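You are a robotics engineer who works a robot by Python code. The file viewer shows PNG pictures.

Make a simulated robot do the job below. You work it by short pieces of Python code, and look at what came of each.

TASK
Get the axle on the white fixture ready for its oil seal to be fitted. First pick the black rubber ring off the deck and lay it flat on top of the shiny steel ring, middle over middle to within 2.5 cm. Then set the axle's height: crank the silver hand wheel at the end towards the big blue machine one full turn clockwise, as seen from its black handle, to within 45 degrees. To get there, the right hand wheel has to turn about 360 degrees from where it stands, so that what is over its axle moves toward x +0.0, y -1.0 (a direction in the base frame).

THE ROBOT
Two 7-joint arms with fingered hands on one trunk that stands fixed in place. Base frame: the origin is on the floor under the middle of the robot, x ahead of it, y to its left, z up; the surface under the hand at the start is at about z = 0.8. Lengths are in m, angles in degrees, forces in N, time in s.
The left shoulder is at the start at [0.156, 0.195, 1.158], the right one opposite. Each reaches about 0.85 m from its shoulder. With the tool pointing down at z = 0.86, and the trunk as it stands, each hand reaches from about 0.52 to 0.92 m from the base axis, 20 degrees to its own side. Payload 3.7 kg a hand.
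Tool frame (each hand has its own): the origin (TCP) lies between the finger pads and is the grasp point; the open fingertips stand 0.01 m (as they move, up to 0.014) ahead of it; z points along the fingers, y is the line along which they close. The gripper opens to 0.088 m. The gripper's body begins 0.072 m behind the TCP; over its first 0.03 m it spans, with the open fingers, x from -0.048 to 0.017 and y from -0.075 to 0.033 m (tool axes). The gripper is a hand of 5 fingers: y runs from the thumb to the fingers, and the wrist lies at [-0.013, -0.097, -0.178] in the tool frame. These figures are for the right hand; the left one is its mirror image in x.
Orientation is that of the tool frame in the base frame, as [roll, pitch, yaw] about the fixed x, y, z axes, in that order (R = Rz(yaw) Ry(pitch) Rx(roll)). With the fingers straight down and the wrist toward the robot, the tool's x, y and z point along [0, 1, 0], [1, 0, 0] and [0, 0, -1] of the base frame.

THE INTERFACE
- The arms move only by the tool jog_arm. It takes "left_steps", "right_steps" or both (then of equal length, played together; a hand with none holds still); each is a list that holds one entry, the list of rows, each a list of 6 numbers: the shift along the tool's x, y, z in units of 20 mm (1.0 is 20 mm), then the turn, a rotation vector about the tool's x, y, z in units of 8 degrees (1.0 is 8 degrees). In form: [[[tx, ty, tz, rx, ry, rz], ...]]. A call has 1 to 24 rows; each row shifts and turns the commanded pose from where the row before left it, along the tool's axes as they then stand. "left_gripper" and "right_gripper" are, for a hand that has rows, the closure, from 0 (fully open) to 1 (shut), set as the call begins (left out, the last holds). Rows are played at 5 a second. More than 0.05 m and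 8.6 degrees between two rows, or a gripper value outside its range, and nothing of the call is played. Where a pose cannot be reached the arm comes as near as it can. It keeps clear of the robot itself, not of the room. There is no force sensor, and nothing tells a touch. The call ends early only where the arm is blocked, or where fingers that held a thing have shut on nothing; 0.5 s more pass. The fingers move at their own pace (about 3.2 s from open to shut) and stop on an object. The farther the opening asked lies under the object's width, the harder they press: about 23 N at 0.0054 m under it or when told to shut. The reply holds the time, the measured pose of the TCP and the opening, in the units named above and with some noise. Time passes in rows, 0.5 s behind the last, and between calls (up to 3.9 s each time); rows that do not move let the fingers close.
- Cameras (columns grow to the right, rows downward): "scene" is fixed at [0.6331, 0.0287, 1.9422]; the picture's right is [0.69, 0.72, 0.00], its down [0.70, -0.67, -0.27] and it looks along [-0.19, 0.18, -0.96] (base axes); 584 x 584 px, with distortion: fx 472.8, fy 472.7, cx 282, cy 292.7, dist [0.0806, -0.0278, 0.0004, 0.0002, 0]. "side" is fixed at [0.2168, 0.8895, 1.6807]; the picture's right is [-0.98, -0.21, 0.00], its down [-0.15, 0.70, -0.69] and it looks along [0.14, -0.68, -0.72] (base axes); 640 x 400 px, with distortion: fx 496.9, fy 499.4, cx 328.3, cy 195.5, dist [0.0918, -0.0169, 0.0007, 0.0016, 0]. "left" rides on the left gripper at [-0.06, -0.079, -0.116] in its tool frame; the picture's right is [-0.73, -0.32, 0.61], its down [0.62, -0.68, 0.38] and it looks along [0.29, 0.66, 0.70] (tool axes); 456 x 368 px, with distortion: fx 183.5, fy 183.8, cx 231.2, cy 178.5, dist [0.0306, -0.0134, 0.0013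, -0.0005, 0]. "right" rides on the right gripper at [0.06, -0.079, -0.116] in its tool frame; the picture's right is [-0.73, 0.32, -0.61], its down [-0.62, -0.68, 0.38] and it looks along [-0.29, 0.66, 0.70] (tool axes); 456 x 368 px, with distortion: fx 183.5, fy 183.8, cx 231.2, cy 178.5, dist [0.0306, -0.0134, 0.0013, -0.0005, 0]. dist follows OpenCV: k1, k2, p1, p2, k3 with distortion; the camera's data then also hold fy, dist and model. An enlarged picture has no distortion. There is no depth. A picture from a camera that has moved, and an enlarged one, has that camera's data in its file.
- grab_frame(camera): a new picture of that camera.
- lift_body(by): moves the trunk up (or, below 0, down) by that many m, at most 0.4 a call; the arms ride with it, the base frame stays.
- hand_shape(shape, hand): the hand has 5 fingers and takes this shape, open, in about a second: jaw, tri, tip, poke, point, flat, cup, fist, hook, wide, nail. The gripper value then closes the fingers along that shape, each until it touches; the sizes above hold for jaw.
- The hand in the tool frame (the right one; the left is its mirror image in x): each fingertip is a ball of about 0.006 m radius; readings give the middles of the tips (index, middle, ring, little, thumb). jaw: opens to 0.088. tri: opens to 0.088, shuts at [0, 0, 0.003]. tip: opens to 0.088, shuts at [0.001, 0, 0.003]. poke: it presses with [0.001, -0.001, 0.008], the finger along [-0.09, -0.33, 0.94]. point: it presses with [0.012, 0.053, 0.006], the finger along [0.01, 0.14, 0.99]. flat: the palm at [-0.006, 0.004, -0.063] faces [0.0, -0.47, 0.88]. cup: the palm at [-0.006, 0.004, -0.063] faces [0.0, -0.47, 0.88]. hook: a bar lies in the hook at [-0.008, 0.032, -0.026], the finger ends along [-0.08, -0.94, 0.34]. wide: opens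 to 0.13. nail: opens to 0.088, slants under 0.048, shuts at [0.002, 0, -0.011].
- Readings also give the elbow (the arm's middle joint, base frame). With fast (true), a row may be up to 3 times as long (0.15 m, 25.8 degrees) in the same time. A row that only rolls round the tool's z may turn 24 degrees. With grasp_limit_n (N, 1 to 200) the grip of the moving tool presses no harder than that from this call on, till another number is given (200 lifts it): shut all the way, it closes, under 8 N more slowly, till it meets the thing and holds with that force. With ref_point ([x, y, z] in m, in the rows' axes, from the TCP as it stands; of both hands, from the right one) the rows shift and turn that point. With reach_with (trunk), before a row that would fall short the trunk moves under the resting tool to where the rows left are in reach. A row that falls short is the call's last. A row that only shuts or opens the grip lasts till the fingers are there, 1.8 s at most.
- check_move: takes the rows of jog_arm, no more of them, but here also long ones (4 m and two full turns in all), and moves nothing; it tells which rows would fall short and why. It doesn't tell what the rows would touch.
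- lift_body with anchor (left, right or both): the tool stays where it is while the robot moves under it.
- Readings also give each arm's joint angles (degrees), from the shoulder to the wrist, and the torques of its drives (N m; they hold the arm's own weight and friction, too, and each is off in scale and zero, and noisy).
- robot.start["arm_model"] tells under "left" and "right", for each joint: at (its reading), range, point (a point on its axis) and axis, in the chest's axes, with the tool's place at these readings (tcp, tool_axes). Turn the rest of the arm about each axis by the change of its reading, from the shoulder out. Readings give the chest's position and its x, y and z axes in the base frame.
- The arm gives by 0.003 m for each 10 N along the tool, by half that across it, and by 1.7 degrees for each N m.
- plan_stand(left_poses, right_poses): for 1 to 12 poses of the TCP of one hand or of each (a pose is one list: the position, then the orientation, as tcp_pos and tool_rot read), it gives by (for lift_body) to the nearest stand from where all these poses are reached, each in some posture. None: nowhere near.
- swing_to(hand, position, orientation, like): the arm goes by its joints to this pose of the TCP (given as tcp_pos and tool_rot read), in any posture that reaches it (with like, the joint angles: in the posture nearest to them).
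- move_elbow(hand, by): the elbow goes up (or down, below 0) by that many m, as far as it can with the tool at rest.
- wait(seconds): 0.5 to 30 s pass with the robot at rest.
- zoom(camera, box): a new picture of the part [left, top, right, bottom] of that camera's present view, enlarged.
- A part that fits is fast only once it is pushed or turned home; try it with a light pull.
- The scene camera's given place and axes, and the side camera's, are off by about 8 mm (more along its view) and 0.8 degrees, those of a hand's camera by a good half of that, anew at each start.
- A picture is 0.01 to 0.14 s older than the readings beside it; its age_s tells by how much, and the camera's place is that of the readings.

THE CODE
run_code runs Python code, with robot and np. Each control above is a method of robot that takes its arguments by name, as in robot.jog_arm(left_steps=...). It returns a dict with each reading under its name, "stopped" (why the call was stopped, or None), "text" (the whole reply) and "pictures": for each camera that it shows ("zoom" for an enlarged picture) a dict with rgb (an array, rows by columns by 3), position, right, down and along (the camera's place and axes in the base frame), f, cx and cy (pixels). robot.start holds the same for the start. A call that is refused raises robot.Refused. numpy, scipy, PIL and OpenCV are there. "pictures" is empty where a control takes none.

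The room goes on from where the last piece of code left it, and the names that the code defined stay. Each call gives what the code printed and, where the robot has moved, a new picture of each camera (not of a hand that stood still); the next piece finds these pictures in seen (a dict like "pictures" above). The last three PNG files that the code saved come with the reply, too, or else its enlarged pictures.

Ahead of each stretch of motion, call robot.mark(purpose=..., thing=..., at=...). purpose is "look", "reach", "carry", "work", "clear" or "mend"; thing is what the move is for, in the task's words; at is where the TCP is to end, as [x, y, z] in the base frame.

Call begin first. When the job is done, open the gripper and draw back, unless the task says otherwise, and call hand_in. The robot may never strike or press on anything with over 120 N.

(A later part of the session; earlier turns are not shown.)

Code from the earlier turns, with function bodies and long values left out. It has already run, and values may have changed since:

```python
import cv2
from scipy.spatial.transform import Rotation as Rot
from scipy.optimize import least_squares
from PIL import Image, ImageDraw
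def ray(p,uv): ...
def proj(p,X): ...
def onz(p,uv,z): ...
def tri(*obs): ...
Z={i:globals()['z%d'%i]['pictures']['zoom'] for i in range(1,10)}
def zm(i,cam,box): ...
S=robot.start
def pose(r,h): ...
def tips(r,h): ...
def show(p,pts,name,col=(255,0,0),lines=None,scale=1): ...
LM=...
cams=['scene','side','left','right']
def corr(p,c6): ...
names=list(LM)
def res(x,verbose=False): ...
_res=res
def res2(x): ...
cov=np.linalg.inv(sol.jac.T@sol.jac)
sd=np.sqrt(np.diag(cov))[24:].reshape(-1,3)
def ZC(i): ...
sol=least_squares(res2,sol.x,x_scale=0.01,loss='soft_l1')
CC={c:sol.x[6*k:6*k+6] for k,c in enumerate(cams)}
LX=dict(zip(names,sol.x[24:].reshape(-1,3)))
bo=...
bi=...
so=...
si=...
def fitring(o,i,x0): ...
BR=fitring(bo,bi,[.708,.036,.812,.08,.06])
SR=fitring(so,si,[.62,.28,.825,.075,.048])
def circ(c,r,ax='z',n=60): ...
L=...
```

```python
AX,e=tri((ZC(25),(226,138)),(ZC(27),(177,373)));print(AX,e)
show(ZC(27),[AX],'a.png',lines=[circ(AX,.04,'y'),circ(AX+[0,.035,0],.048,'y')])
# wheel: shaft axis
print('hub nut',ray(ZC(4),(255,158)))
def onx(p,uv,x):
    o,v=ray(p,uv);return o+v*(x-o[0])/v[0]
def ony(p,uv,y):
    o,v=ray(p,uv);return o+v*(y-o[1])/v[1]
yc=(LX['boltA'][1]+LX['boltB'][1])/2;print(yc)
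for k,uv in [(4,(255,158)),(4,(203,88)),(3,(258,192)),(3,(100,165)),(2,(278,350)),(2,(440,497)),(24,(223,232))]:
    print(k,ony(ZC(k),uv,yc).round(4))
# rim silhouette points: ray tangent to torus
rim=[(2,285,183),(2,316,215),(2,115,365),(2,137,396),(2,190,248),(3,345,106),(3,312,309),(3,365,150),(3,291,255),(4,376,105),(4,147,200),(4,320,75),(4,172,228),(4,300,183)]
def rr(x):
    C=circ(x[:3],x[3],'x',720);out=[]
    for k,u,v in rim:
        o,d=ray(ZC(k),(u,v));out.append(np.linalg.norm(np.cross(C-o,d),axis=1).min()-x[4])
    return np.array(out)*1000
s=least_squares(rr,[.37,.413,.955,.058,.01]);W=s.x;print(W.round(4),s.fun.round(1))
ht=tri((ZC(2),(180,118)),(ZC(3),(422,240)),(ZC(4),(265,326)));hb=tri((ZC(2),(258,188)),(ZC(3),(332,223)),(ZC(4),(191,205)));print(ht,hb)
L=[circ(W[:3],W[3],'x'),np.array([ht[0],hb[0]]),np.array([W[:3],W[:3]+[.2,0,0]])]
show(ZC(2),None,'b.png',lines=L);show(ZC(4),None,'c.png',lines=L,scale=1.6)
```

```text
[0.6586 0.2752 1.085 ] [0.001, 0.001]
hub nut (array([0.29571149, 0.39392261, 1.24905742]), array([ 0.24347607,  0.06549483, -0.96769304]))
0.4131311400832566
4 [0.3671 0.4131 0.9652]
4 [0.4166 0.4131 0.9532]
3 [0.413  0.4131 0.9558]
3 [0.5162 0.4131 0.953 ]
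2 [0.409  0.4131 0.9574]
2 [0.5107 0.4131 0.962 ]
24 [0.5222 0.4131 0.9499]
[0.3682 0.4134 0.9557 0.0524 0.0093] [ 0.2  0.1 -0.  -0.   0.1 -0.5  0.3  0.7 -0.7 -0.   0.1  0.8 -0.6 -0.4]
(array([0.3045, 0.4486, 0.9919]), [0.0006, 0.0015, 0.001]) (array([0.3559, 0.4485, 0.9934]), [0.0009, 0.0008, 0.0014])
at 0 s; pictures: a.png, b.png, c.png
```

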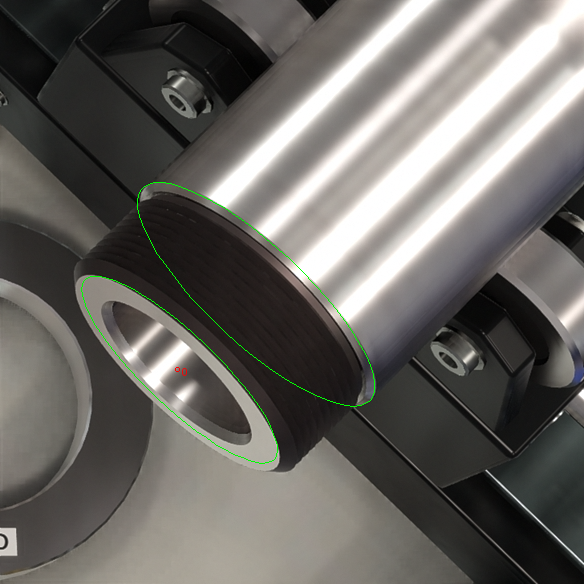

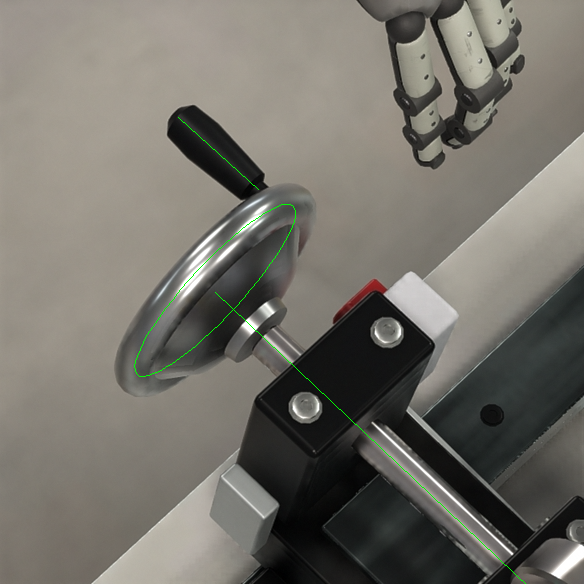

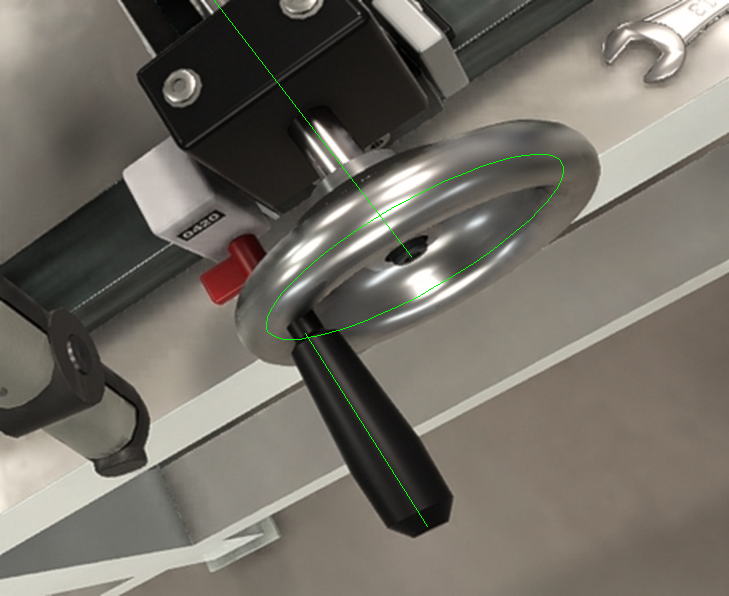

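```python
from scipy.spatial.transform import Slerp
from scipy.interpolate import CubicSpline, PchipInterpolator
def E(r,p,y): return Rot.from_euler('xyz',[r,p,y],degrees=True).as_matrix()
def eul(R): return Rot.from_matrix(R).as_euler('xyz',degrees=True)
def rows(p0,R0,poses):
    out=[]
    for p,R in poses:
        out.append([float(a) for a in np.r_[R0.T@(np.array(p)-p0)/.02,np.degrees(Rot.from_matrix(R0.T@R).as_rotvec())/8]]);p0,R0=np.array(p),R
    return out
def bez(P,t):
    P=[np.array(a,float) for a in P]
    while len(P)>1: P=[a*(1-t)+b*t for a,b in zip(P[:-1],P[1:])]
    return P[0]
def path(P,R0,R1,n,r0=0,r1=1):
    sl=Slerp([0,1],Rot.from_matrix([R0,R1]));out=[]
    tt=np.linspace(0,1,400);Q=np.array([bez(P,t) for t in tt]);s=np.r_[0,np.cumsum(np.linalg.norm(np.diff(Q,axis=0),axis=1))+1e-9*tt[1:]];s/=s[-1]
    for k in range(1,n+1):
        u=k/n;w=.5-.5*np.cos(np.pi*u);w=.8*w+.2*u
        t=np.interp(w,s,tt)
        out.append((bez(P,t),sl(np.clip((w-r0)/(r1-r0),0,1)).as_matrix()))
    return out
def mx(rw):
    a=np.array(rw);return round(np.linalg.norm(a[:,:3],axis=1).max()*.02,4),round(np.linalg.norm(a[:,3:],axis=1).max()*8,2)
pR,RR=pose(S,'right');pL,RL=pose(S,'left')
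rm=(BR[3]+BR[4])/2
for yaw in (135,150,165):
    R=E(180,0,yaw);u=R[:,1]
    g=np.r_[BR[:2],.812]-rm*u;pl=np.r_[SR[:2],.838]-rm*u
    c=robot.check_move(right_steps=[rows(pR,RR,[(g+[0,0,.06],R),(g,R),(g+[0,0,.07],R),(pl+[0,0,.04],R),(pl,R)])])
    print(yaw,g.round(3),pl.round(3),c['text'])
L=[np.array([[.46,y,z],[.87,y,z]]) for y,z in[(.368,.846),(.368,.876)]]
show(ZC(23),None,'a.png',lines=L);show(ZC(25),None,'b.png',lines=[np.array([[.62,y,z],[.87,y,z]]) for y,z in[(.368,.846),(.368,.876)]],scale=1.5)
```

```text
135 [ 0.663 -0.012  0.812] [0.567 0.234 0.838] every row is in reach
right fingertips at the last pose, as now bent (base frame): [[0.599, 0.272, 0.836], [0.609, 0.263, 0.835], [0.619, 0.253, 0.838], [0.627, 0.242, 0.854], [0.532, 0.198, 0.837]]
150 [ 0.677 -0.023  0.812] [0.581 0.223 0.838] every row is in reach
right fingertips at the last pose, as now bent (base frame): [[0.602, 0.268, 0.836], [0.615, 0.261, 0.835], [0.627, 0.254, 0.838], [0.637, 0.246, 0.854], [0.557, 0.179, 0.837]]
165 [ 0.693 -0.029  0.812] [0.598 0.216 0.838] every row is in reach
right fingertips at the last pose, as now bent (base frame): [[0.606, 0.265, 0.836], [0.62, 0.262, 0.835], [0.634, 0.258, 0.838], [0.646, 0.253, 0.854], [0.586, 0.168, 0.837]]
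at 0 s; pictures: scene, side, a.png, b.png
```

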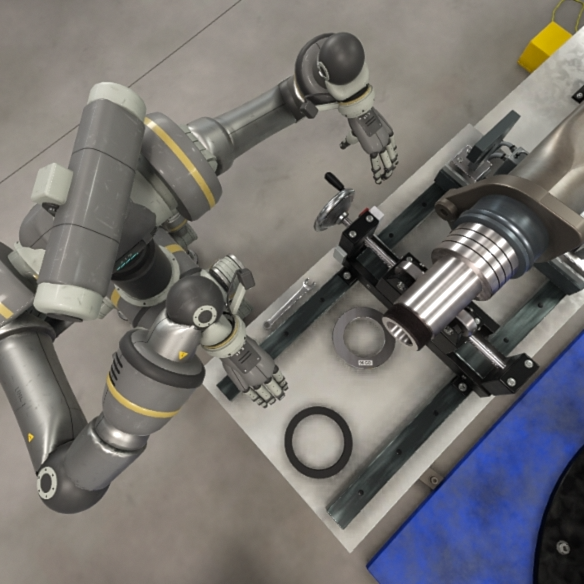

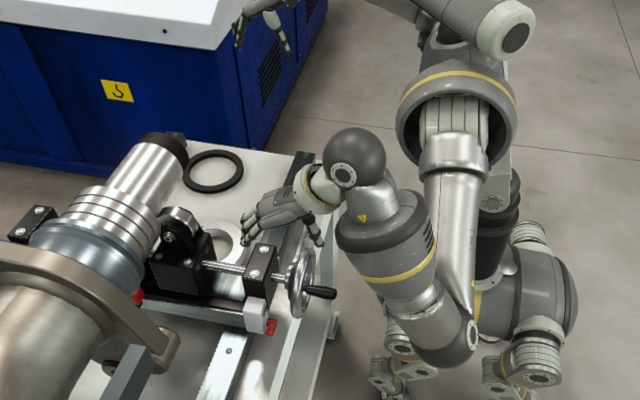

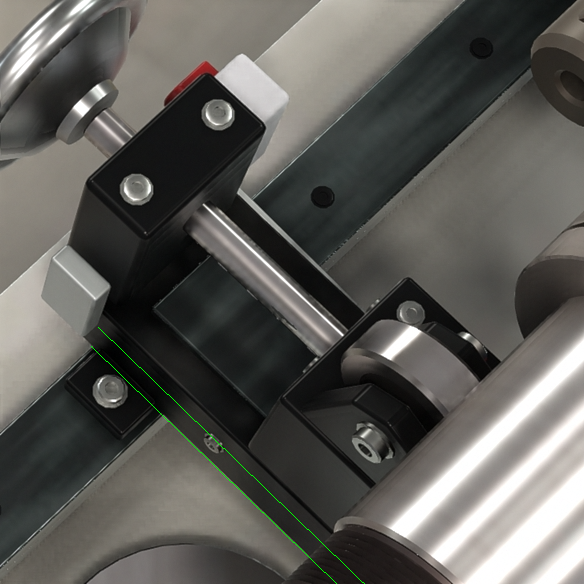

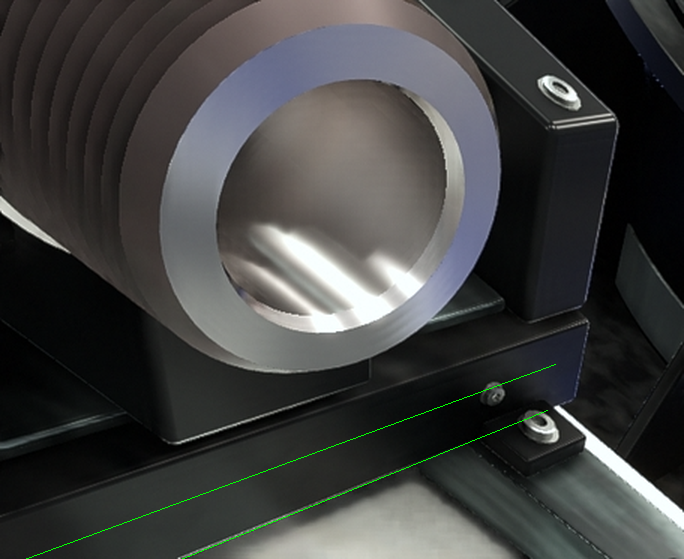

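```python
CMD={'right':(pR.copy(),E(180,0,90)),'left':(pL.copy(),E(180,0,90))}
LOG=[]
def brief(r,h):
    print('t',r['time_s'],'stopped',r['stopped'])
    for k in ('tcp_pos','tool_rot','grip_width','fingertips','joint angles','joint torques','elbow'): print(' ',h,k,r[h+'_'+k])
    print('  cmd',CMD[h][0].round(4),eul(CMD[h][1]).round(1),'chest',r['chest position'])
def go(h,poses,grip=None,**kw):
    rw=rows(*CMD[h],poses);print('max row',mx(rw),len(rw))
    a={h+'_steps':[rw]}
    if grip is not None: a[h+'_gripper']=grip
    r=robot.jog_arm(**a,**kw);CMD[h]=(np.array(poses[-1][0]),poses[-1][1]);LOG.append(r);brief(r,h);return r
RG=E(180,0,150);u=RG[:,1]
# rim point lies between thumb and the index/middle pair
g=np.r_[BR[:2],.812]-rm*u+0.002*RG[:,0]
hov=np.r_[g[:2],.855]
robot.mark(purpose='reach',thing='black rubber ring',at=[float(a) for a in g])
r=go('right',path([pR,hov+[0,0,.17],hov],CMD['right'][1],RG,17,0,.92),grip=.52)
print(r['text'])
```

```text
max row (np.float64(0.0316), np.float64(5.58)) 17
t 3.8 stopped None
  right tcp_pos [0.6764, -0.0216, 0.8561]
  right tool_rot [-179.9, -0.3, 150.0]
  right grip_width 0.0412
  right fingertips [[0.0052, 0.027, 0.0028], [-0.0089, 0.0269, 0.0031], [-0.0237, 0.0274, -0.0006], [-0.0363, 0.0293, -0.0104], [0.0002, -0.0269, 0.0028]]
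  right joint angles [89.1, 31.6, -78.9, 87.3, 76.1, -51.6, -7.3]
  right joint torques [19.7, 2.25, 7.34, 2.26, -0.21, 0.64, 0.09]
  right elbow [0.4321, -0.3453, 1.0507]
  cmd [ 0.675  -0.0216  0.855 ] [180.   0. 150.] chest [0.1382, 0.0001, 1.1652]
time_s: 3.8
left_tcp_pos: [0.3776, 0.4551, 1.1242]
left_tool_rot: [180.0, 0.0, 90.0]
left_grip_width: 0.0876
left_shape: jaw
left_fingertips: [[-0.0051, 0.0495, 0.0018], [0.0092, 0.0501, 0.0019], [0.0234, 0.0502, 0.0007], [0.0367, 0.0479, -0.0156], [-0.0003, -0.0493, 0.0009]]
left_joint angles: [8.3, 62.6, 71.9, 128.6, 87.5, -115.2, 13.5]
left_joint torques: [2.92, 14.38, 4.36, 0.15, -0.07, 0.56, -0.19]
left_elbow: [0.1396, 0.5038, 1.032]
right_tcp_pos: [0.6764, -0.0216, 0.8561]
right_tool_rot: [-179.9, -0.3, 150.0]
right_grip_width: 0.0412
right_shape: jaw
right_fingertips: [[0.0052, 0.027, 0.0028], [-0.0089, 0.0269, 0.0031], [-0.0237, 0.0274, -0.0006], [-0.0363, 0.0293, -0.0104], [0.0002, -0.0269, 0.0028]]
right_joint angles: [89.1, 31.6, -78.9, 87.3, 76.1, -51.6, -7.3]
right_joint torques: [19.7, 2.25, 7.34, 2.26, -0.21, 0.64, 0.09]
right_elbow: [0.4321, -0.3453, 1.0507]
right joints allow a turn about the tool's z of: [190.0, -90.0]
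trunk travel left (down, up): [-0.18, 0.236]
chest position: [0.1382, 0.0001, 1.1652]
chest axes: [[0.933, 0.0, -0.3598], [0.0, 1.0, 0.0], [0.3598, 0.0, 0.933]]
at 4 s; pictures: scene, right, side
```

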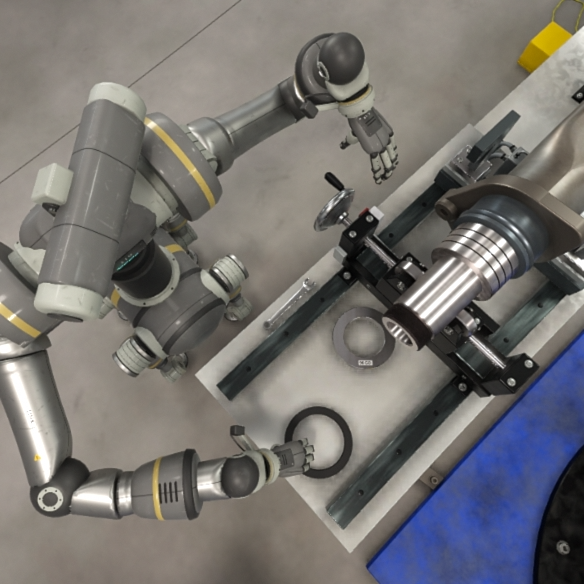

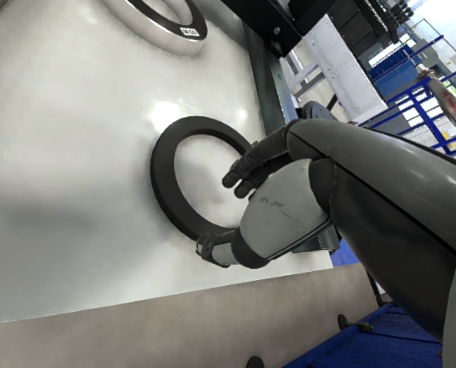

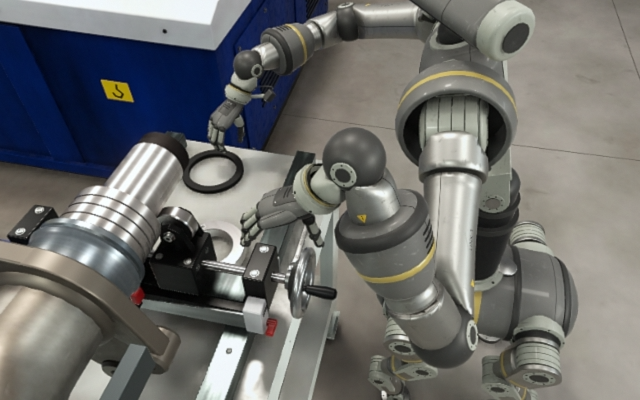

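```python
r1=r;t1=tips(r,'right')
L=[circ(BR[:3],BR[3]),circ(BR[:3],BR[4]),circ([*BR[:2],.803],BR[3]),circ(SR[:3],SR[3]),circ(SR[:3],SR[4]),circ([*SR[:2],.803],SR[3])]
zm(28,'right',[125,105,305,275]);show(ZC(28),t1,'a.png',lines=L,scale=2)
zm(29,'side',[165,120,280,200]);show(ZC(29),t1,'b.png',lines=L,scale=1.5)
zm(30,'scene',[262,395,360,493]);show(ZC(30),t1,'c.png',lines=L,scale=1.5)
```

```text
at 4 s; pictures: a.png, b.png, c.png
```

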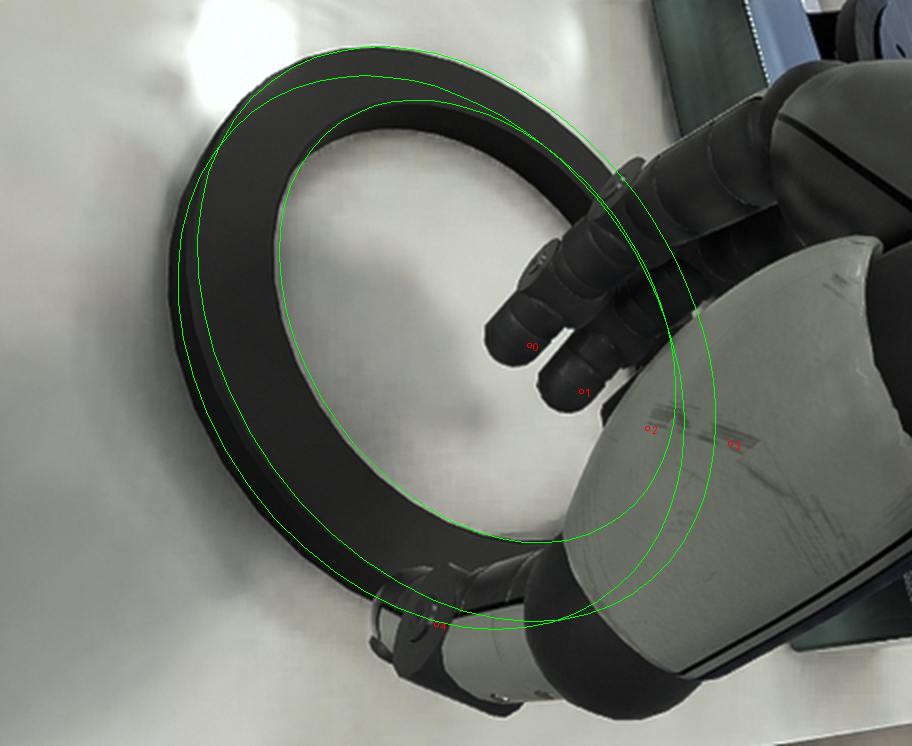

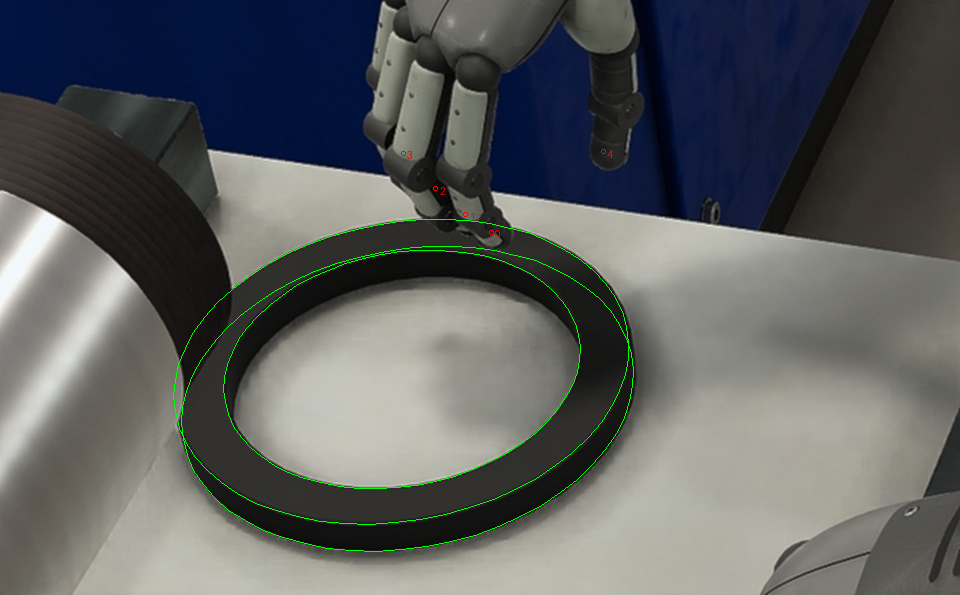

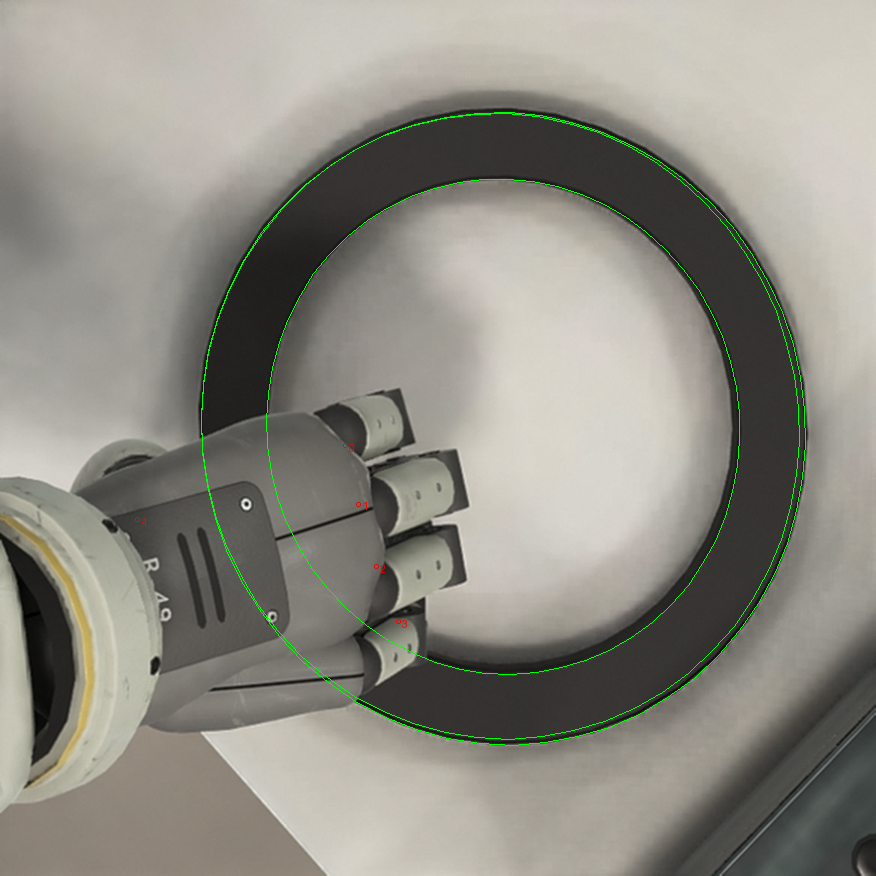

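```python
g=np.r_[g[:2],.8115]
ps=path([hov,g],RG,RG,6)
r=go('right',ps)
r=go('right',[(g,RG)],grip=1.0)
r2=r
zm(31,'right',[110,60,320,280]);zm(32,'side',[165,120,280,200])
```

```text
max row (np.float64(0.0101), np.float64(0.0)) 6
t 5.5 stopped None
  right tcp_pos [0.6768, -0.0208, 0.812]
  right tool_rot [-180.0, -0.3, 149.9]
  right grip_width 0.0412
  right fingertips [[0.0052, 0.027, 0.0028], [-0.0089, 0.0269, 0.0031], [-0.0237, 0.0274, -0.0006], [-0.0363, 0.0293, -0.0104], [0.0002, -0.0269, 0.0028]]
  right joint angles [85.1, 30.0, -79.6, 83.4, 74.5, -47.9, -10.1]
  right joint torques [19.24, 1.82, 6.54, 2.13, -0.17, 0.68, -0.05]
  right elbow [0.4297, -0.338, 1.0338]
  cmd [ 0.675  -0.0216  0.8115] [180.   0. 150.] chest [0.1381, 0.0001, 1.1652]
max row (np.float64(0.0), np.float64(0.0)) 1
t 7.4 stopped None
  right tcp_pos [0.6765, -0.021, 0.8118]
  right tool_rot [-179.9, -0.2, 150.0]
  right grip_width 0.0109
  right fingertips [[0.0048, 0.0107, 0.0029], [-0.0086, 0.0109, 0.0033], [-0.023, 0.0157, 0.0002], [-0.0362, 0.0081, -0.0098], [0.0011, -0.0141, 0.0018]]
  right joint angles [85.1, 30.1, -79.6, 83.4, 74.6, -47.9, -10.3]
  right joint torques [19.15, 2.21, 7.66, 2.19, -0.05, 0.74, -0.01]
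  right elbow [0.4297, -0.338, 1.0338]
  cmd [ 0.675  -0.0216  0.8115] [180.   0. 150.] chest [0.1381, 0.0001, 1.1652]
at 7 s; pictures: scene, right, side, 040_zoom.png, 041_zoom.png
```

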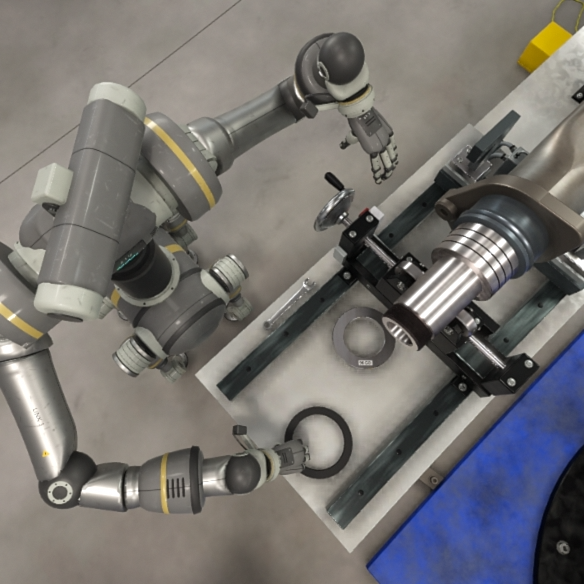

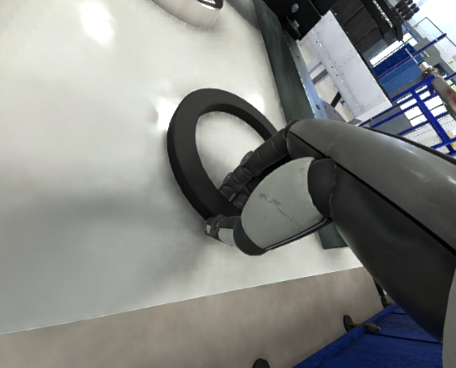

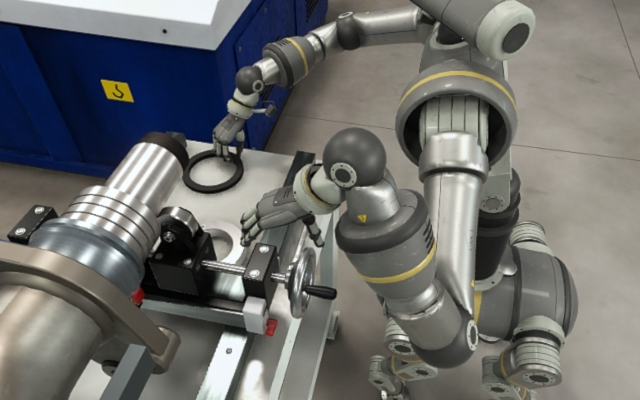

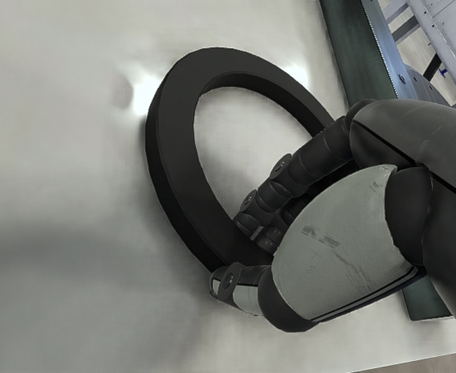

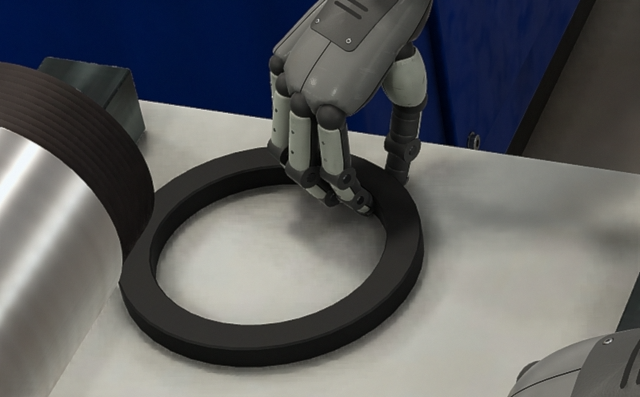

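```python
d=np.r_[SR[:2]-BR[:2],0.025]
pl=g+d
robot.mark(purpose='carry',thing='black rubber ring',at=[float(a) for a in pl])
up=g+[-.006,.016,.06]
r=go('right',path([g,g+[0,0,.04],up],RG,RG,7));r3=r
dd=np.array(r['right_tcp_pos'])-r2['right_tcp_pos']
L=[circ(BR[:3]+dd,BR[3]),circ(BR[:3]+dd,BR[4])]
zm(33,'right',[110,60,320,280]);zm(34,'side',[160,115,280,200])
show(ZC(33),None,'a.png',lines=L,scale=1.5);show(ZC(34),None,'b.png',lines=L,scale=1.3)
```

```text
max row (np.float64(0.0131), np.float64(0.0)) 7
t 9.2 stopped None
  right tcp_pos [0.6705, -0.0073, 0.8723]
  right tool_rot [180.0, -0.1, 149.8]
  right grip_width 0.0097
  right fingertips [[0.0062, 0.013, 0.0035], [-0.0097, 0.0119, 0.0036], [-0.0227, 0.0132, 0.0006], [-0.0362, 0.0081, -0.0098], [0.0017, -0.0123, 0.0017]]
  right joint angles [90.5, 30.5, -78.8, 89.2, 74.8, -53.2, -3.7]
  right joint torques [21.04, 0.31, 8.1, 2.4, -0.19, 0.93, -0.03]
  right elbow [0.4414, -0.3389, 1.0581]
  cmd [ 0.669  -0.0056  0.8715] [180.   0. 150.] chest [0.138, 0.0001, 1.1654]
at 9 s; pictures: scene, right, side, a.png, b.png
```

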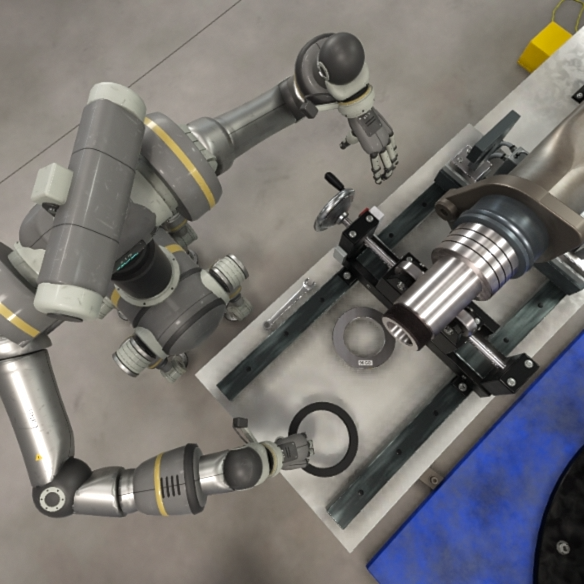

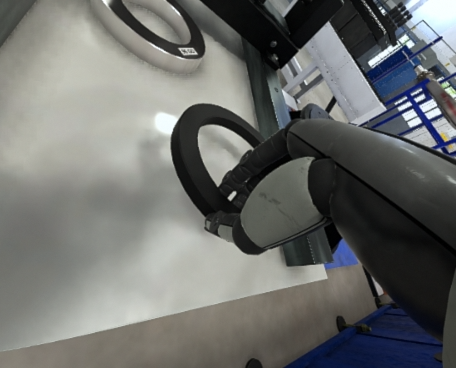

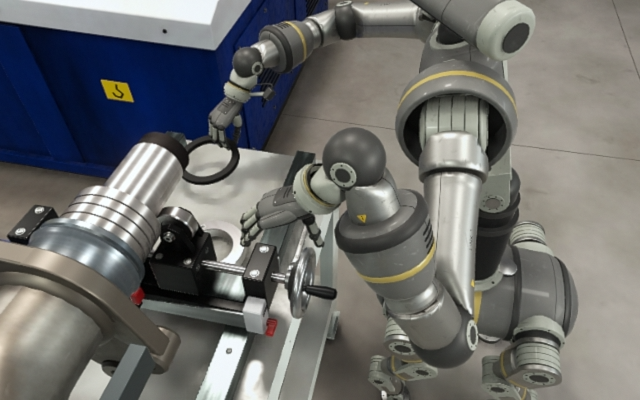

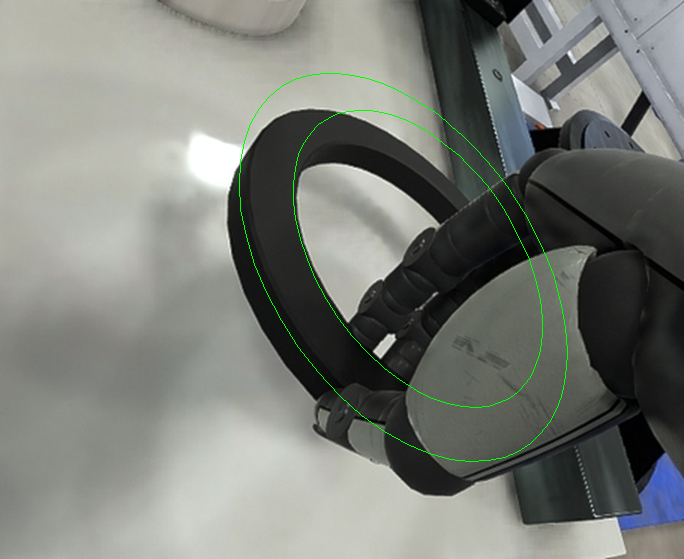

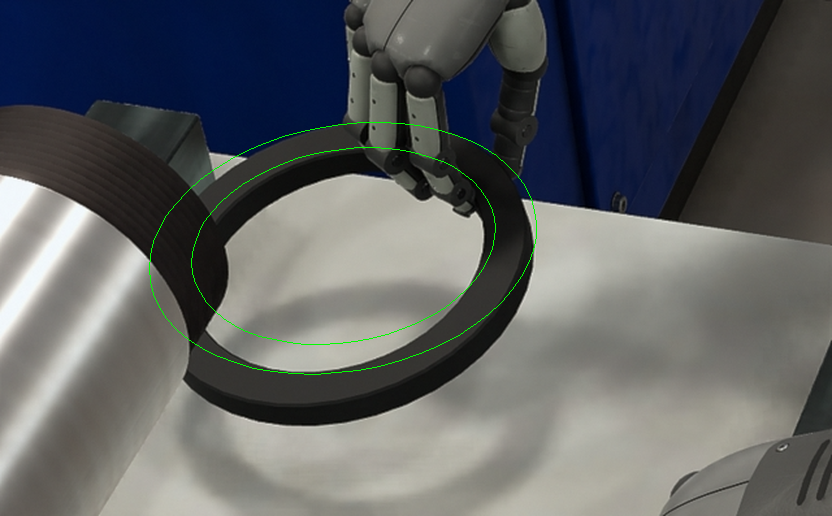

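```python
zm(35,'scene',[272,388,370,486])
def darkpts(k,thr=75):
    im=Z[k]['rgb'].astype(float).mean(2);m=(cv2.GaussianBlur(im,(3,3),0)<thr).astype(np.uint8)
    return m
def ringsil(x,k):
    # filled silhouette (outer hull, hole) of ring with top centre x[:3], tilt x[3:5]
    R=Rot.from_rotvec([x[3],x[4],0]).as_matrix();p=ZC(k)
    f=lambda rad,dz: proj(p,x[:3]+circ([0,0,dz],rad,n=120)@R.T).astype(np.float32)
    return cv2.convexHull(np.r_[f(.0775,0),f(.0775,-.0127)]),f(.0598,0),f(.0598,-.0127)
def fitpose(obs,x0):
    def rs(x):
        out=[];c={}
        for k,kind,u,v in obs:
            if k not in c: c[k]=ringsil(x,k)
            H,a,b=c[k];sc=np.linalg.norm(x[:3]-ZC(k)['position'])/Z[k]['f']*1000
            q=(float(u),float(v))
            out.append(sc*(cv2.pointPolygonTest(H,q,True) if kind=='o' else min(cv2.pointPolygonTest(a,q,True),cv2.pointPolygonTest(b,q,True))))
        return np.array(out)
    s=least_squares(lambda y:rs(y-1),np.array(x0)+1,diff_step=2e-4,loss='soft_l1');x=s.x-1
    print(x[:3].round(4),np.degrees(x[3:]).round(1),'rms',s.fun.std().round(2));return x
def radial(k,c,angs,thr=90):
    im=cv2.GaussianBlur(Z[k]['rgb'].astype(np.float32).mean(2),(3,3),0);out=[]
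    for a in np.radians(angs):
        t=np.arange(0,400,.5);us=c[0]+t*np.cos(a);vs=c[1]+t*np.sin(a);ok=(us>0)&(vs>0)&(us<im.shape[1]-1)&(vs<im.shape[0]-1);us,vs=us[ok],vs[ok]
        m=im[np.round(vs).astype(int),np.round(us).astype(int)]<thr
        if not m.any(): continue
        i=np.argmax(m);j=i+np.argmin(m[i:])
        if j>i: out+=[(k,'i',us[i],vs[i]),(k,'o',us[j],vs[j])]
    return out
c0=BR[:3]+dd-[0,0,.01]
obs=radial(35,proj(ZC(35),c0)[0],range(-160,100,20))
obs+=[(34,'o',305/1.3,425/1.3),(34,'o',534/1.3,250/1.3),(34,'o',450/1.3,377/1.3),(34,'o',290/1.3,141/1.3),(34,'i',305/1.3,372/1.3),(34,'i',484/1.3,240/1.3),(34,'i',290/1.3,192/1.3)]
obs+=[(33,'o',310/1.5,109/1.5),(33,'o',227/1.5,210/1.5),(33,'o',270/1.5,335/1.5),(33,'i',296/1.5,200/1.5),(33,'i',330/1.5,162/1.5),(33,'o',420/1.5,155/1.5)]
xr=fitpose(obs,[*c0,-.12,.07])
def silshow(x,k,name):
    im=Image.fromarray(Z[k]['rgb']).convert('RGB');d=ImageDraw.Draw(im)
    for C in ringsil(x,k): 
        C=C.reshape(-1,2);d.line([tuple(q) for q in np.r_[C,C[:1]]],fill=(0,255,0))
    im.save(name)
silshow(xr,33,'a.png');silshow(xr,34,'b.png');silshow(xr,35,'c.png')
print('tilt in tool axes',np.degrees(RG.T@[xr[3],xr[4],0]))
```

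```text
[0.71   0.0496 0.8662] [-7.8  4. ] rms 0.51
tilt in tool axes [ 8.73863088e+00 -4.15221256e-01 -5.08499382e-17]
at 9 s; pictures: a.png, b.png, c.png
```

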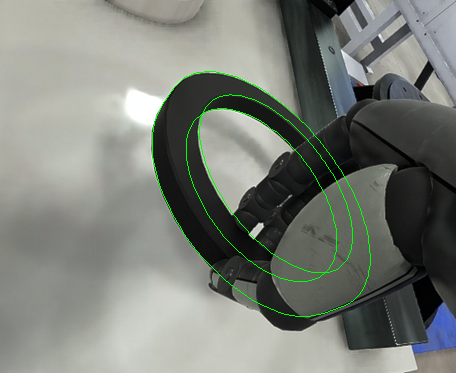

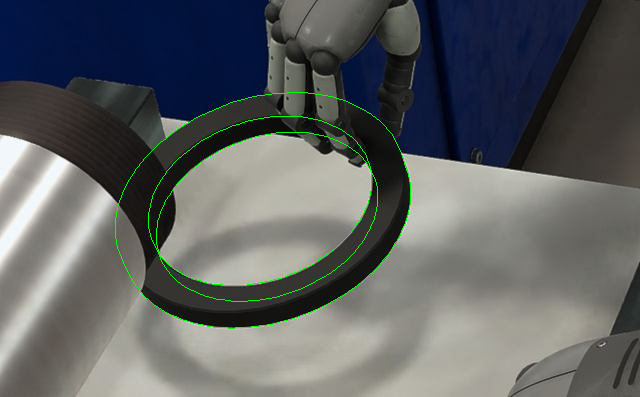

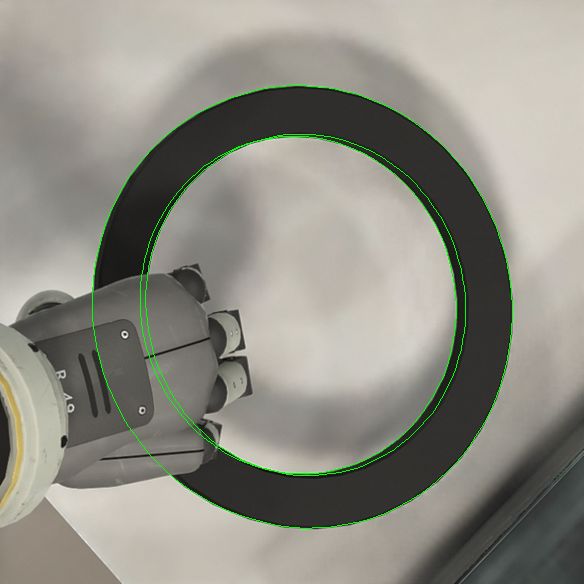

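```python
pc,Rc=CMD['right']
ring_t=Rc.T@(xr[:3]-pc)   # ring top centre in the commanded tool frame
RP=RG@Rot.from_rotvec([np.radians(-7.5),0,0]).as_matrix()
tgt=np.array([SR[0],SR[1]-.002,SR[2]+.0127])
pl=tgt-RP@ring_t;print(ring_t,pl)
robot.mark(purpose='carry',thing='black rubber ring',at=[float(a) for a in pl])
ab=pl+[0,-.003,.018]
ps=path([pc,pc+[-.03,.08,.02],ab+[.012,-.035,.03],ab],Rc,RP,16,0,.7)
print(robot.check_move(right_steps=[rows(pc,Rc,ps)])['text'])
r=go('right',ps);r4=r
zm(36,'right',[110,60,320,280]);zm(37,'scene',[312,290,410,388]);zm(38,'left',[275,80,385,180])
x=np.r_[ab+RP@ring_t,0,0]
silshow(x,36,'a.png');silshow(x,37,'b.png');silshow(x,38,'c.png')
```

```text
[-0.00780723  0.06833764  0.00528821] [0.57480103 0.22526044 0.83701438]
every row is in reach
right fingertips at the last pose, as now bent (base frame): [[0.577, 0.236, 0.852], [0.591, 0.228, 0.852], [0.603, 0.222, 0.856], [0.61, 0.21, 0.866], [0.568, 0.213, 0.851]]
max row (np.float64(0.0228), np.float64(0.97)) 16
t 12.8 stopped None
  right tcp_pos [0.5757, 0.2214, 0.8537]
  right tool_rot [172.5, 0.1, 150.0]
  right grip_width 0.0097
  right fingertips [[0.0059, 0.0126, 0.0037], [-0.0084, 0.0122, 0.0034], [-0.0229, 0.0153, 0.0], [-0.0362, 0.0081, -0.0098], [0.0017, -0.0123, 0.0025]]
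  right joint angles [84.7, 4.1, -83.4, 88.7, 43.9, -52.9, 28.3]
  right joint torques [17.89, -3.24, 8.03, 4.11, -0.56, 0.91, -0.08]
  right elbow [0.4569, -0.1886, 1.0126]
  cmd [0.5748 0.2223 0.855 ] [172.5   0.  150. ] chest [0.1384, 0.0002, 1.1651]
at 13 s; pictures: scene, right, side, a.png, b.png, c.png
```

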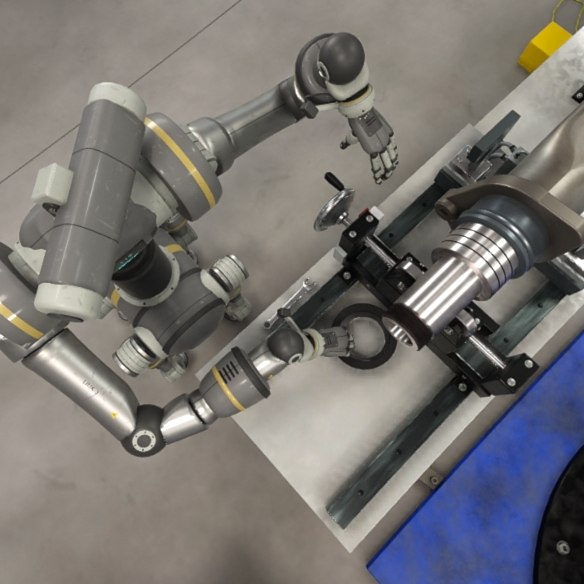

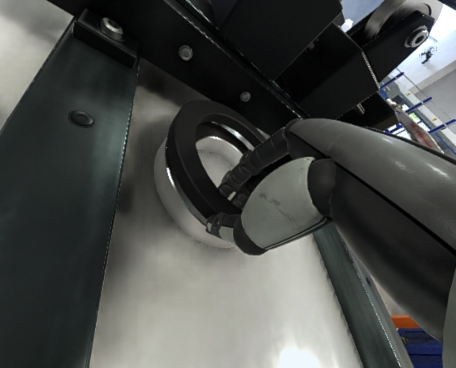

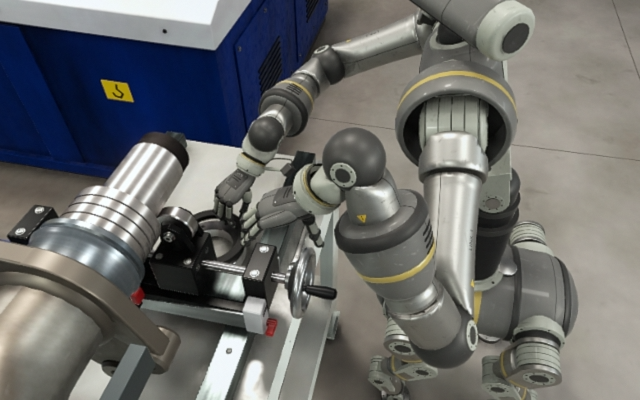

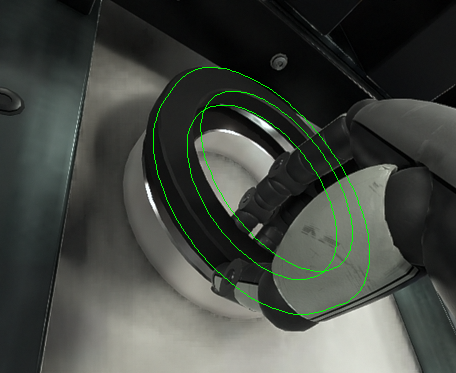

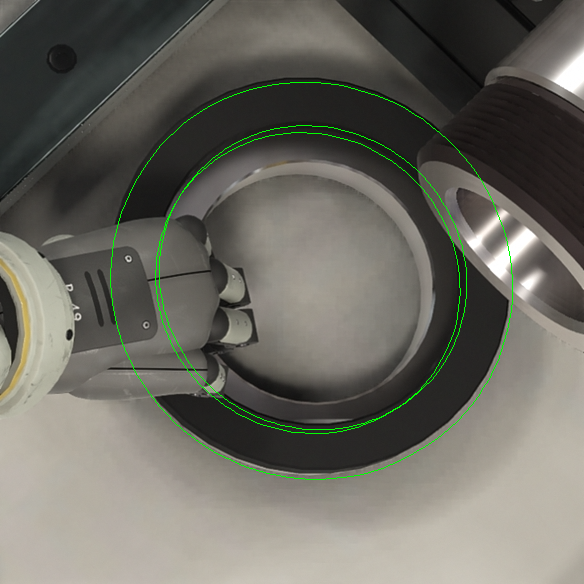

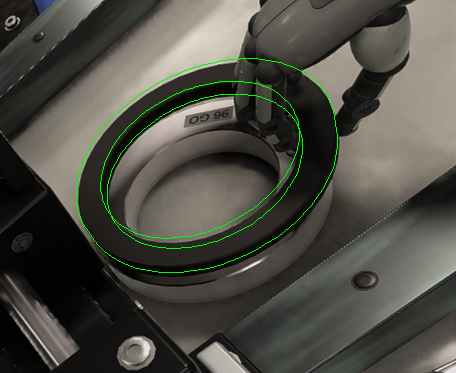

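```python
pl2=pl+[.001,0,.0008]
r=go('right',path([CMD['right'][0],pl2],RP,RP,5))
zm(39,'left',[275,80,385,180]);zm(40,'right',[110,60,320,280])
```

```text
max row (np.float64(0.005), np.float64(0.0)) 5
t 14.2 stopped None
  right tcp_pos [0.5781, 0.2243, 0.8387]
  right tool_rot [172.5, 0.1, 150.0]
  right grip_width 0.011
  right fingertips [[0.0065, 0.0104, 0.0027], [-0.0085, 0.011, 0.0034], [-0.0229, 0.0153, 0.0], [-0.0362, 0.0081, -0.0098], [0.0003, -0.014, 0.0018]]
  right joint angles [83.3, 3.2, -84.0, 86.2, 43.0, -51.1, 27.5]
  right joint torques [18.05, -2.93, 7.66, 4.07, -0.5, 0.98, 0.06]
  right elbow [0.4555, -0.1856, 1.0055]
  cmd [0.5758 0.2253 0.8378] [172.5   0.  150. ] chest [0.1383, 0.0001, 1.1651]
at 14 s; pictures: scene, right, side, 055_zoom.png, 056_zoom.png
```

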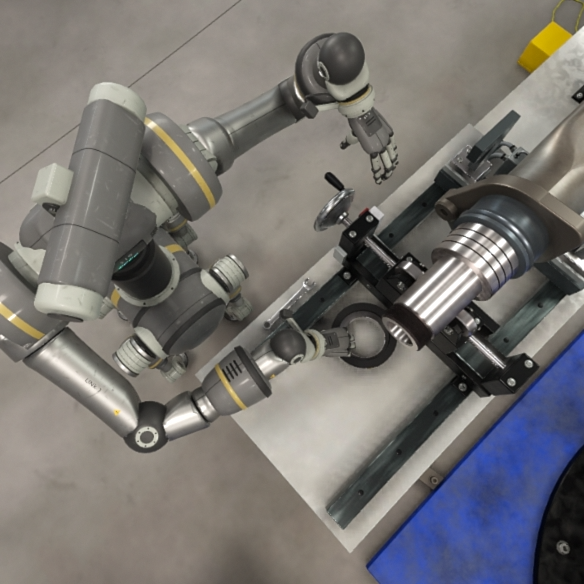

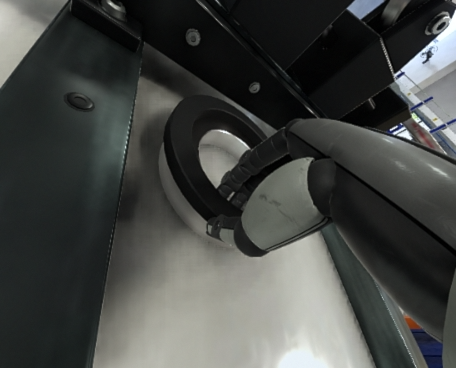

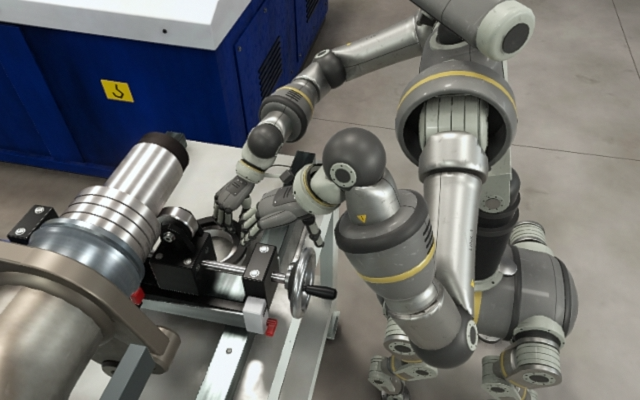

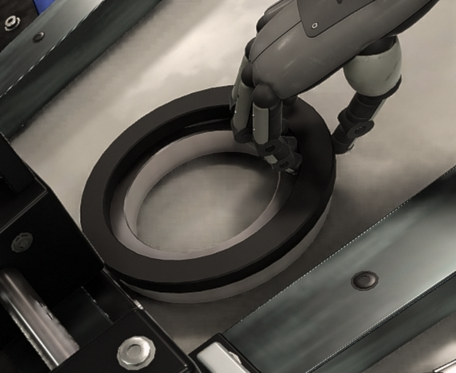

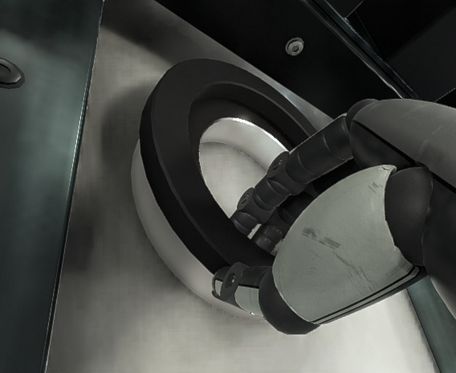

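```python
AM=S['arm_model']
def fk(h,q,ch):
    m=AM[h];Rr=np.eye(3);t=np.zeros(3);pts=[]
    for i in range(7):
        a=np.array(m['axis'][i]);p=np.array(m['point'][i]);pts.append(Rr@p+t)
        Ri=Rot.from_rotvec(a/np.linalg.norm(a)*np.radians(q[i]-m['at'][i])).as_matrix()
        t=t+Rr@(p-Ri@p);Rr=Rr@Ri
    cp,cR=ch
    return cp+cR@(Rr@np.array(m['tcp'])+t),cR@Rr@np.array(m['tool_axes']).T,cp+np.array(pts)@cR.T
def chest(r): return np.array(r['chest position']),np.array(r['chest axes']).T
ch=chest(r)
p,R,pts=fk('right',r['right_joint angles'],ch);print(p,eul(R),pts[3])
lo,hi=np.array(AM['left']['range']).T
def ik(p,R,q0,ch,w=.002,qref=None):
    qref=q0 if qref is None else qref
    def f(q):
        a,B,_=fk('left',q,ch);return np.r_[(a-p)*1000,np.degrees(Rot.from_matrix(B@R.T).as_rotvec())*3,w*(q-qref)]
    s=least_squares(f,np.clip(q0,lo+1,hi-1),bounds=(lo,hi),max_nfev=60);return s.x,np.linalg.norm(s.fun[:6])
WC=np.array([.368,.4133,.9555]);HR=.0515;A0=np.degrees(np.arctan2(.4485-WC[1],.9928-WC[2]));print(A0,np.hypot(.4485-WC[1],.9928-WC[2]))
def hp(a,x=.322): return np.array([x,WC[1]+HR*np.sin(np.radians(a)),WC[2]+HR*np.cos(np.radians(a))])
def frame(z,y):
    z=np.array(z,float);z/=np.linalg.norm(z);y=np.array(y,float);y-=z*(y@z);y/=np.linalg.norm(y);return np.c_[np.cross(y,z),y,z]
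cands={}
for el in (0,25,45,70):
  for roll in (-180,-135,-90,-45,0,45,90,135):
    z=[np.cos(np.radians(el)),0,-np.sin(np.radians(el))]
    R=frame(z,[np.sin(np.radians(el)),0,np.cos(np.radians(el))])@Rot.from_rotvec([0,0,np.radians(roll)]).as_matrix()
    cands[(el,roll)]=R
    ps=[[*map(float,hp(a)),*map(float,eul(R))] for a in range(0,360,45)]
    t=robot.plan_stand(left_poses=ps)
    print(el,roll,'y',R[:,1].round(2),'wrist',(np.r_[.322,WC[1:]]+R@[.013,-.097,-.178]).round(2),t['text'][:150].replace('\n',' | '))
```

```text
[0.57705417 0.22531061 0.83817775] [1.72476461e+02 1.13289941e-01 1.49943453e+02] [ 0.45377323 -0.18364834  1.00484986]
43.34086201313528 0.05128674292641326
0 -180 y [ 0.  0. -1.] wrist [0.14 0.4  1.05] by: 0.2
0 -135 y [ 0.    0.71 -0.71] wrist [0.14 0.34 1.01] by: 0.2
solution.py:74: UserWarning: Gimbal lock detected. Setting third angle to zero since it is not possible to uniquely determine all angles.
0 -90 y [0. 1. 0.] wrist [0.14 0.32 0.94] by: 0.1
0 -45 y [0.   0.71 0.71] wrist [0.14 0.35 0.88] by: 0.0
0 0 y [0. 0. 1.] wrist [0.14 0.43 0.86] by: 0.0
0 45 y [ 0.   -0.71  0.71] wrist [0.14 0.49 0.9 ] by: 0.0
0 90 y [ 0. -1.  0.] wrist [0.14 0.51 0.97] by: 0.0
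0 135 y [ 0.   -0.71 -0.71] wrist [0.14 0.47 1.03] by: 0.0
25 -180 y [-0.42  0.   -0.91] wrist [0.2  0.4  1.12] by: 0.2
25 -135 y [-0.3   0.71 -0.64] wrist [0.19 0.34 1.08] by: 0.2
25 -90 y [0. 1. 0.] wrist [0.16 0.32 1.02] by: 0.2
25 -45 y [0.3  0.71 0.64] wrist [0.13 0.35 0.96] by: 0.1
25 0 y [0.42 0.   0.91] wrist [0.12 0.43 0.94] by: 0.0
25 45 y [ 0.3  -0.71  0.64] wrist [0.14 0.49 0.98] by: 0.0
25 90 y [ 0. -1.  0.] wrist [0.17 0.51 1.04] by: 0.0
25 135 y [-0.3  -0.71 -0.64] wrist [0.19 0.47 1.1 ] by: 0.1
45 -180 y [-0.71  0.   -0.71] wrist [0.26 0.4  1.15] by: 0.1
45 -135 y [-0.5   0.71 -0.5 ] wrist [0.24 0.34 1.12] by: 0.2
45 -90 y [0. 1. 0.] wrist [0.19 0.32 1.07] by: 0.2
45 -45 y [0.5  0.71 0.5 ] wrist [0.14 0.35 1.03] by: 0.2
45 0 y [0.71 0.   0.71] wrist [0.13 0.43 1.01] by: 0.1
45 45 y [ 0.5  -0.71  0.5 ] wrist [0.15 0.49 1.04] by: 0.0
45 90 y [ 0. -1.  0.] wrist [0.21 0.51 1.09] by: 0.0
45 135 y [-0.5  -0.71 -0.5 ] wrist [0.25 0.47 1.14] by: 0.1
70 -180 y [-0.94  0.   -0.34] wrist [0.35 0.4  1.16] by: 0.1
70 -135 y [-0.66  0.71 -0.24] wrist [0.32 0.34 1.14] by: 0.1
70 -90 y [0. 1. 0.] wrist [0.25 0.32 1.12] by: 0.2
70 -45 y [0.66 0.71 0.24] wrist [0.19 0.35 1.1 ] by: 0.2
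70 0 y [0.94 0.   0.34] wrist [0.17 0.43 1.09] by: 0.2
70 45 y [ 0.66 -0.71  0.24] wrist [0.21 0.49 1.1 ] by: 0.0
70 90 y [ 0. -1.  0.] wrist [0.27 0.51 1.13] by: 0.0
70 135 y [-0.66 -0.71 -0.24] wrist [0.33 0.47 1.15] by: 0.0
at 14 s; pictures: scene, side
```

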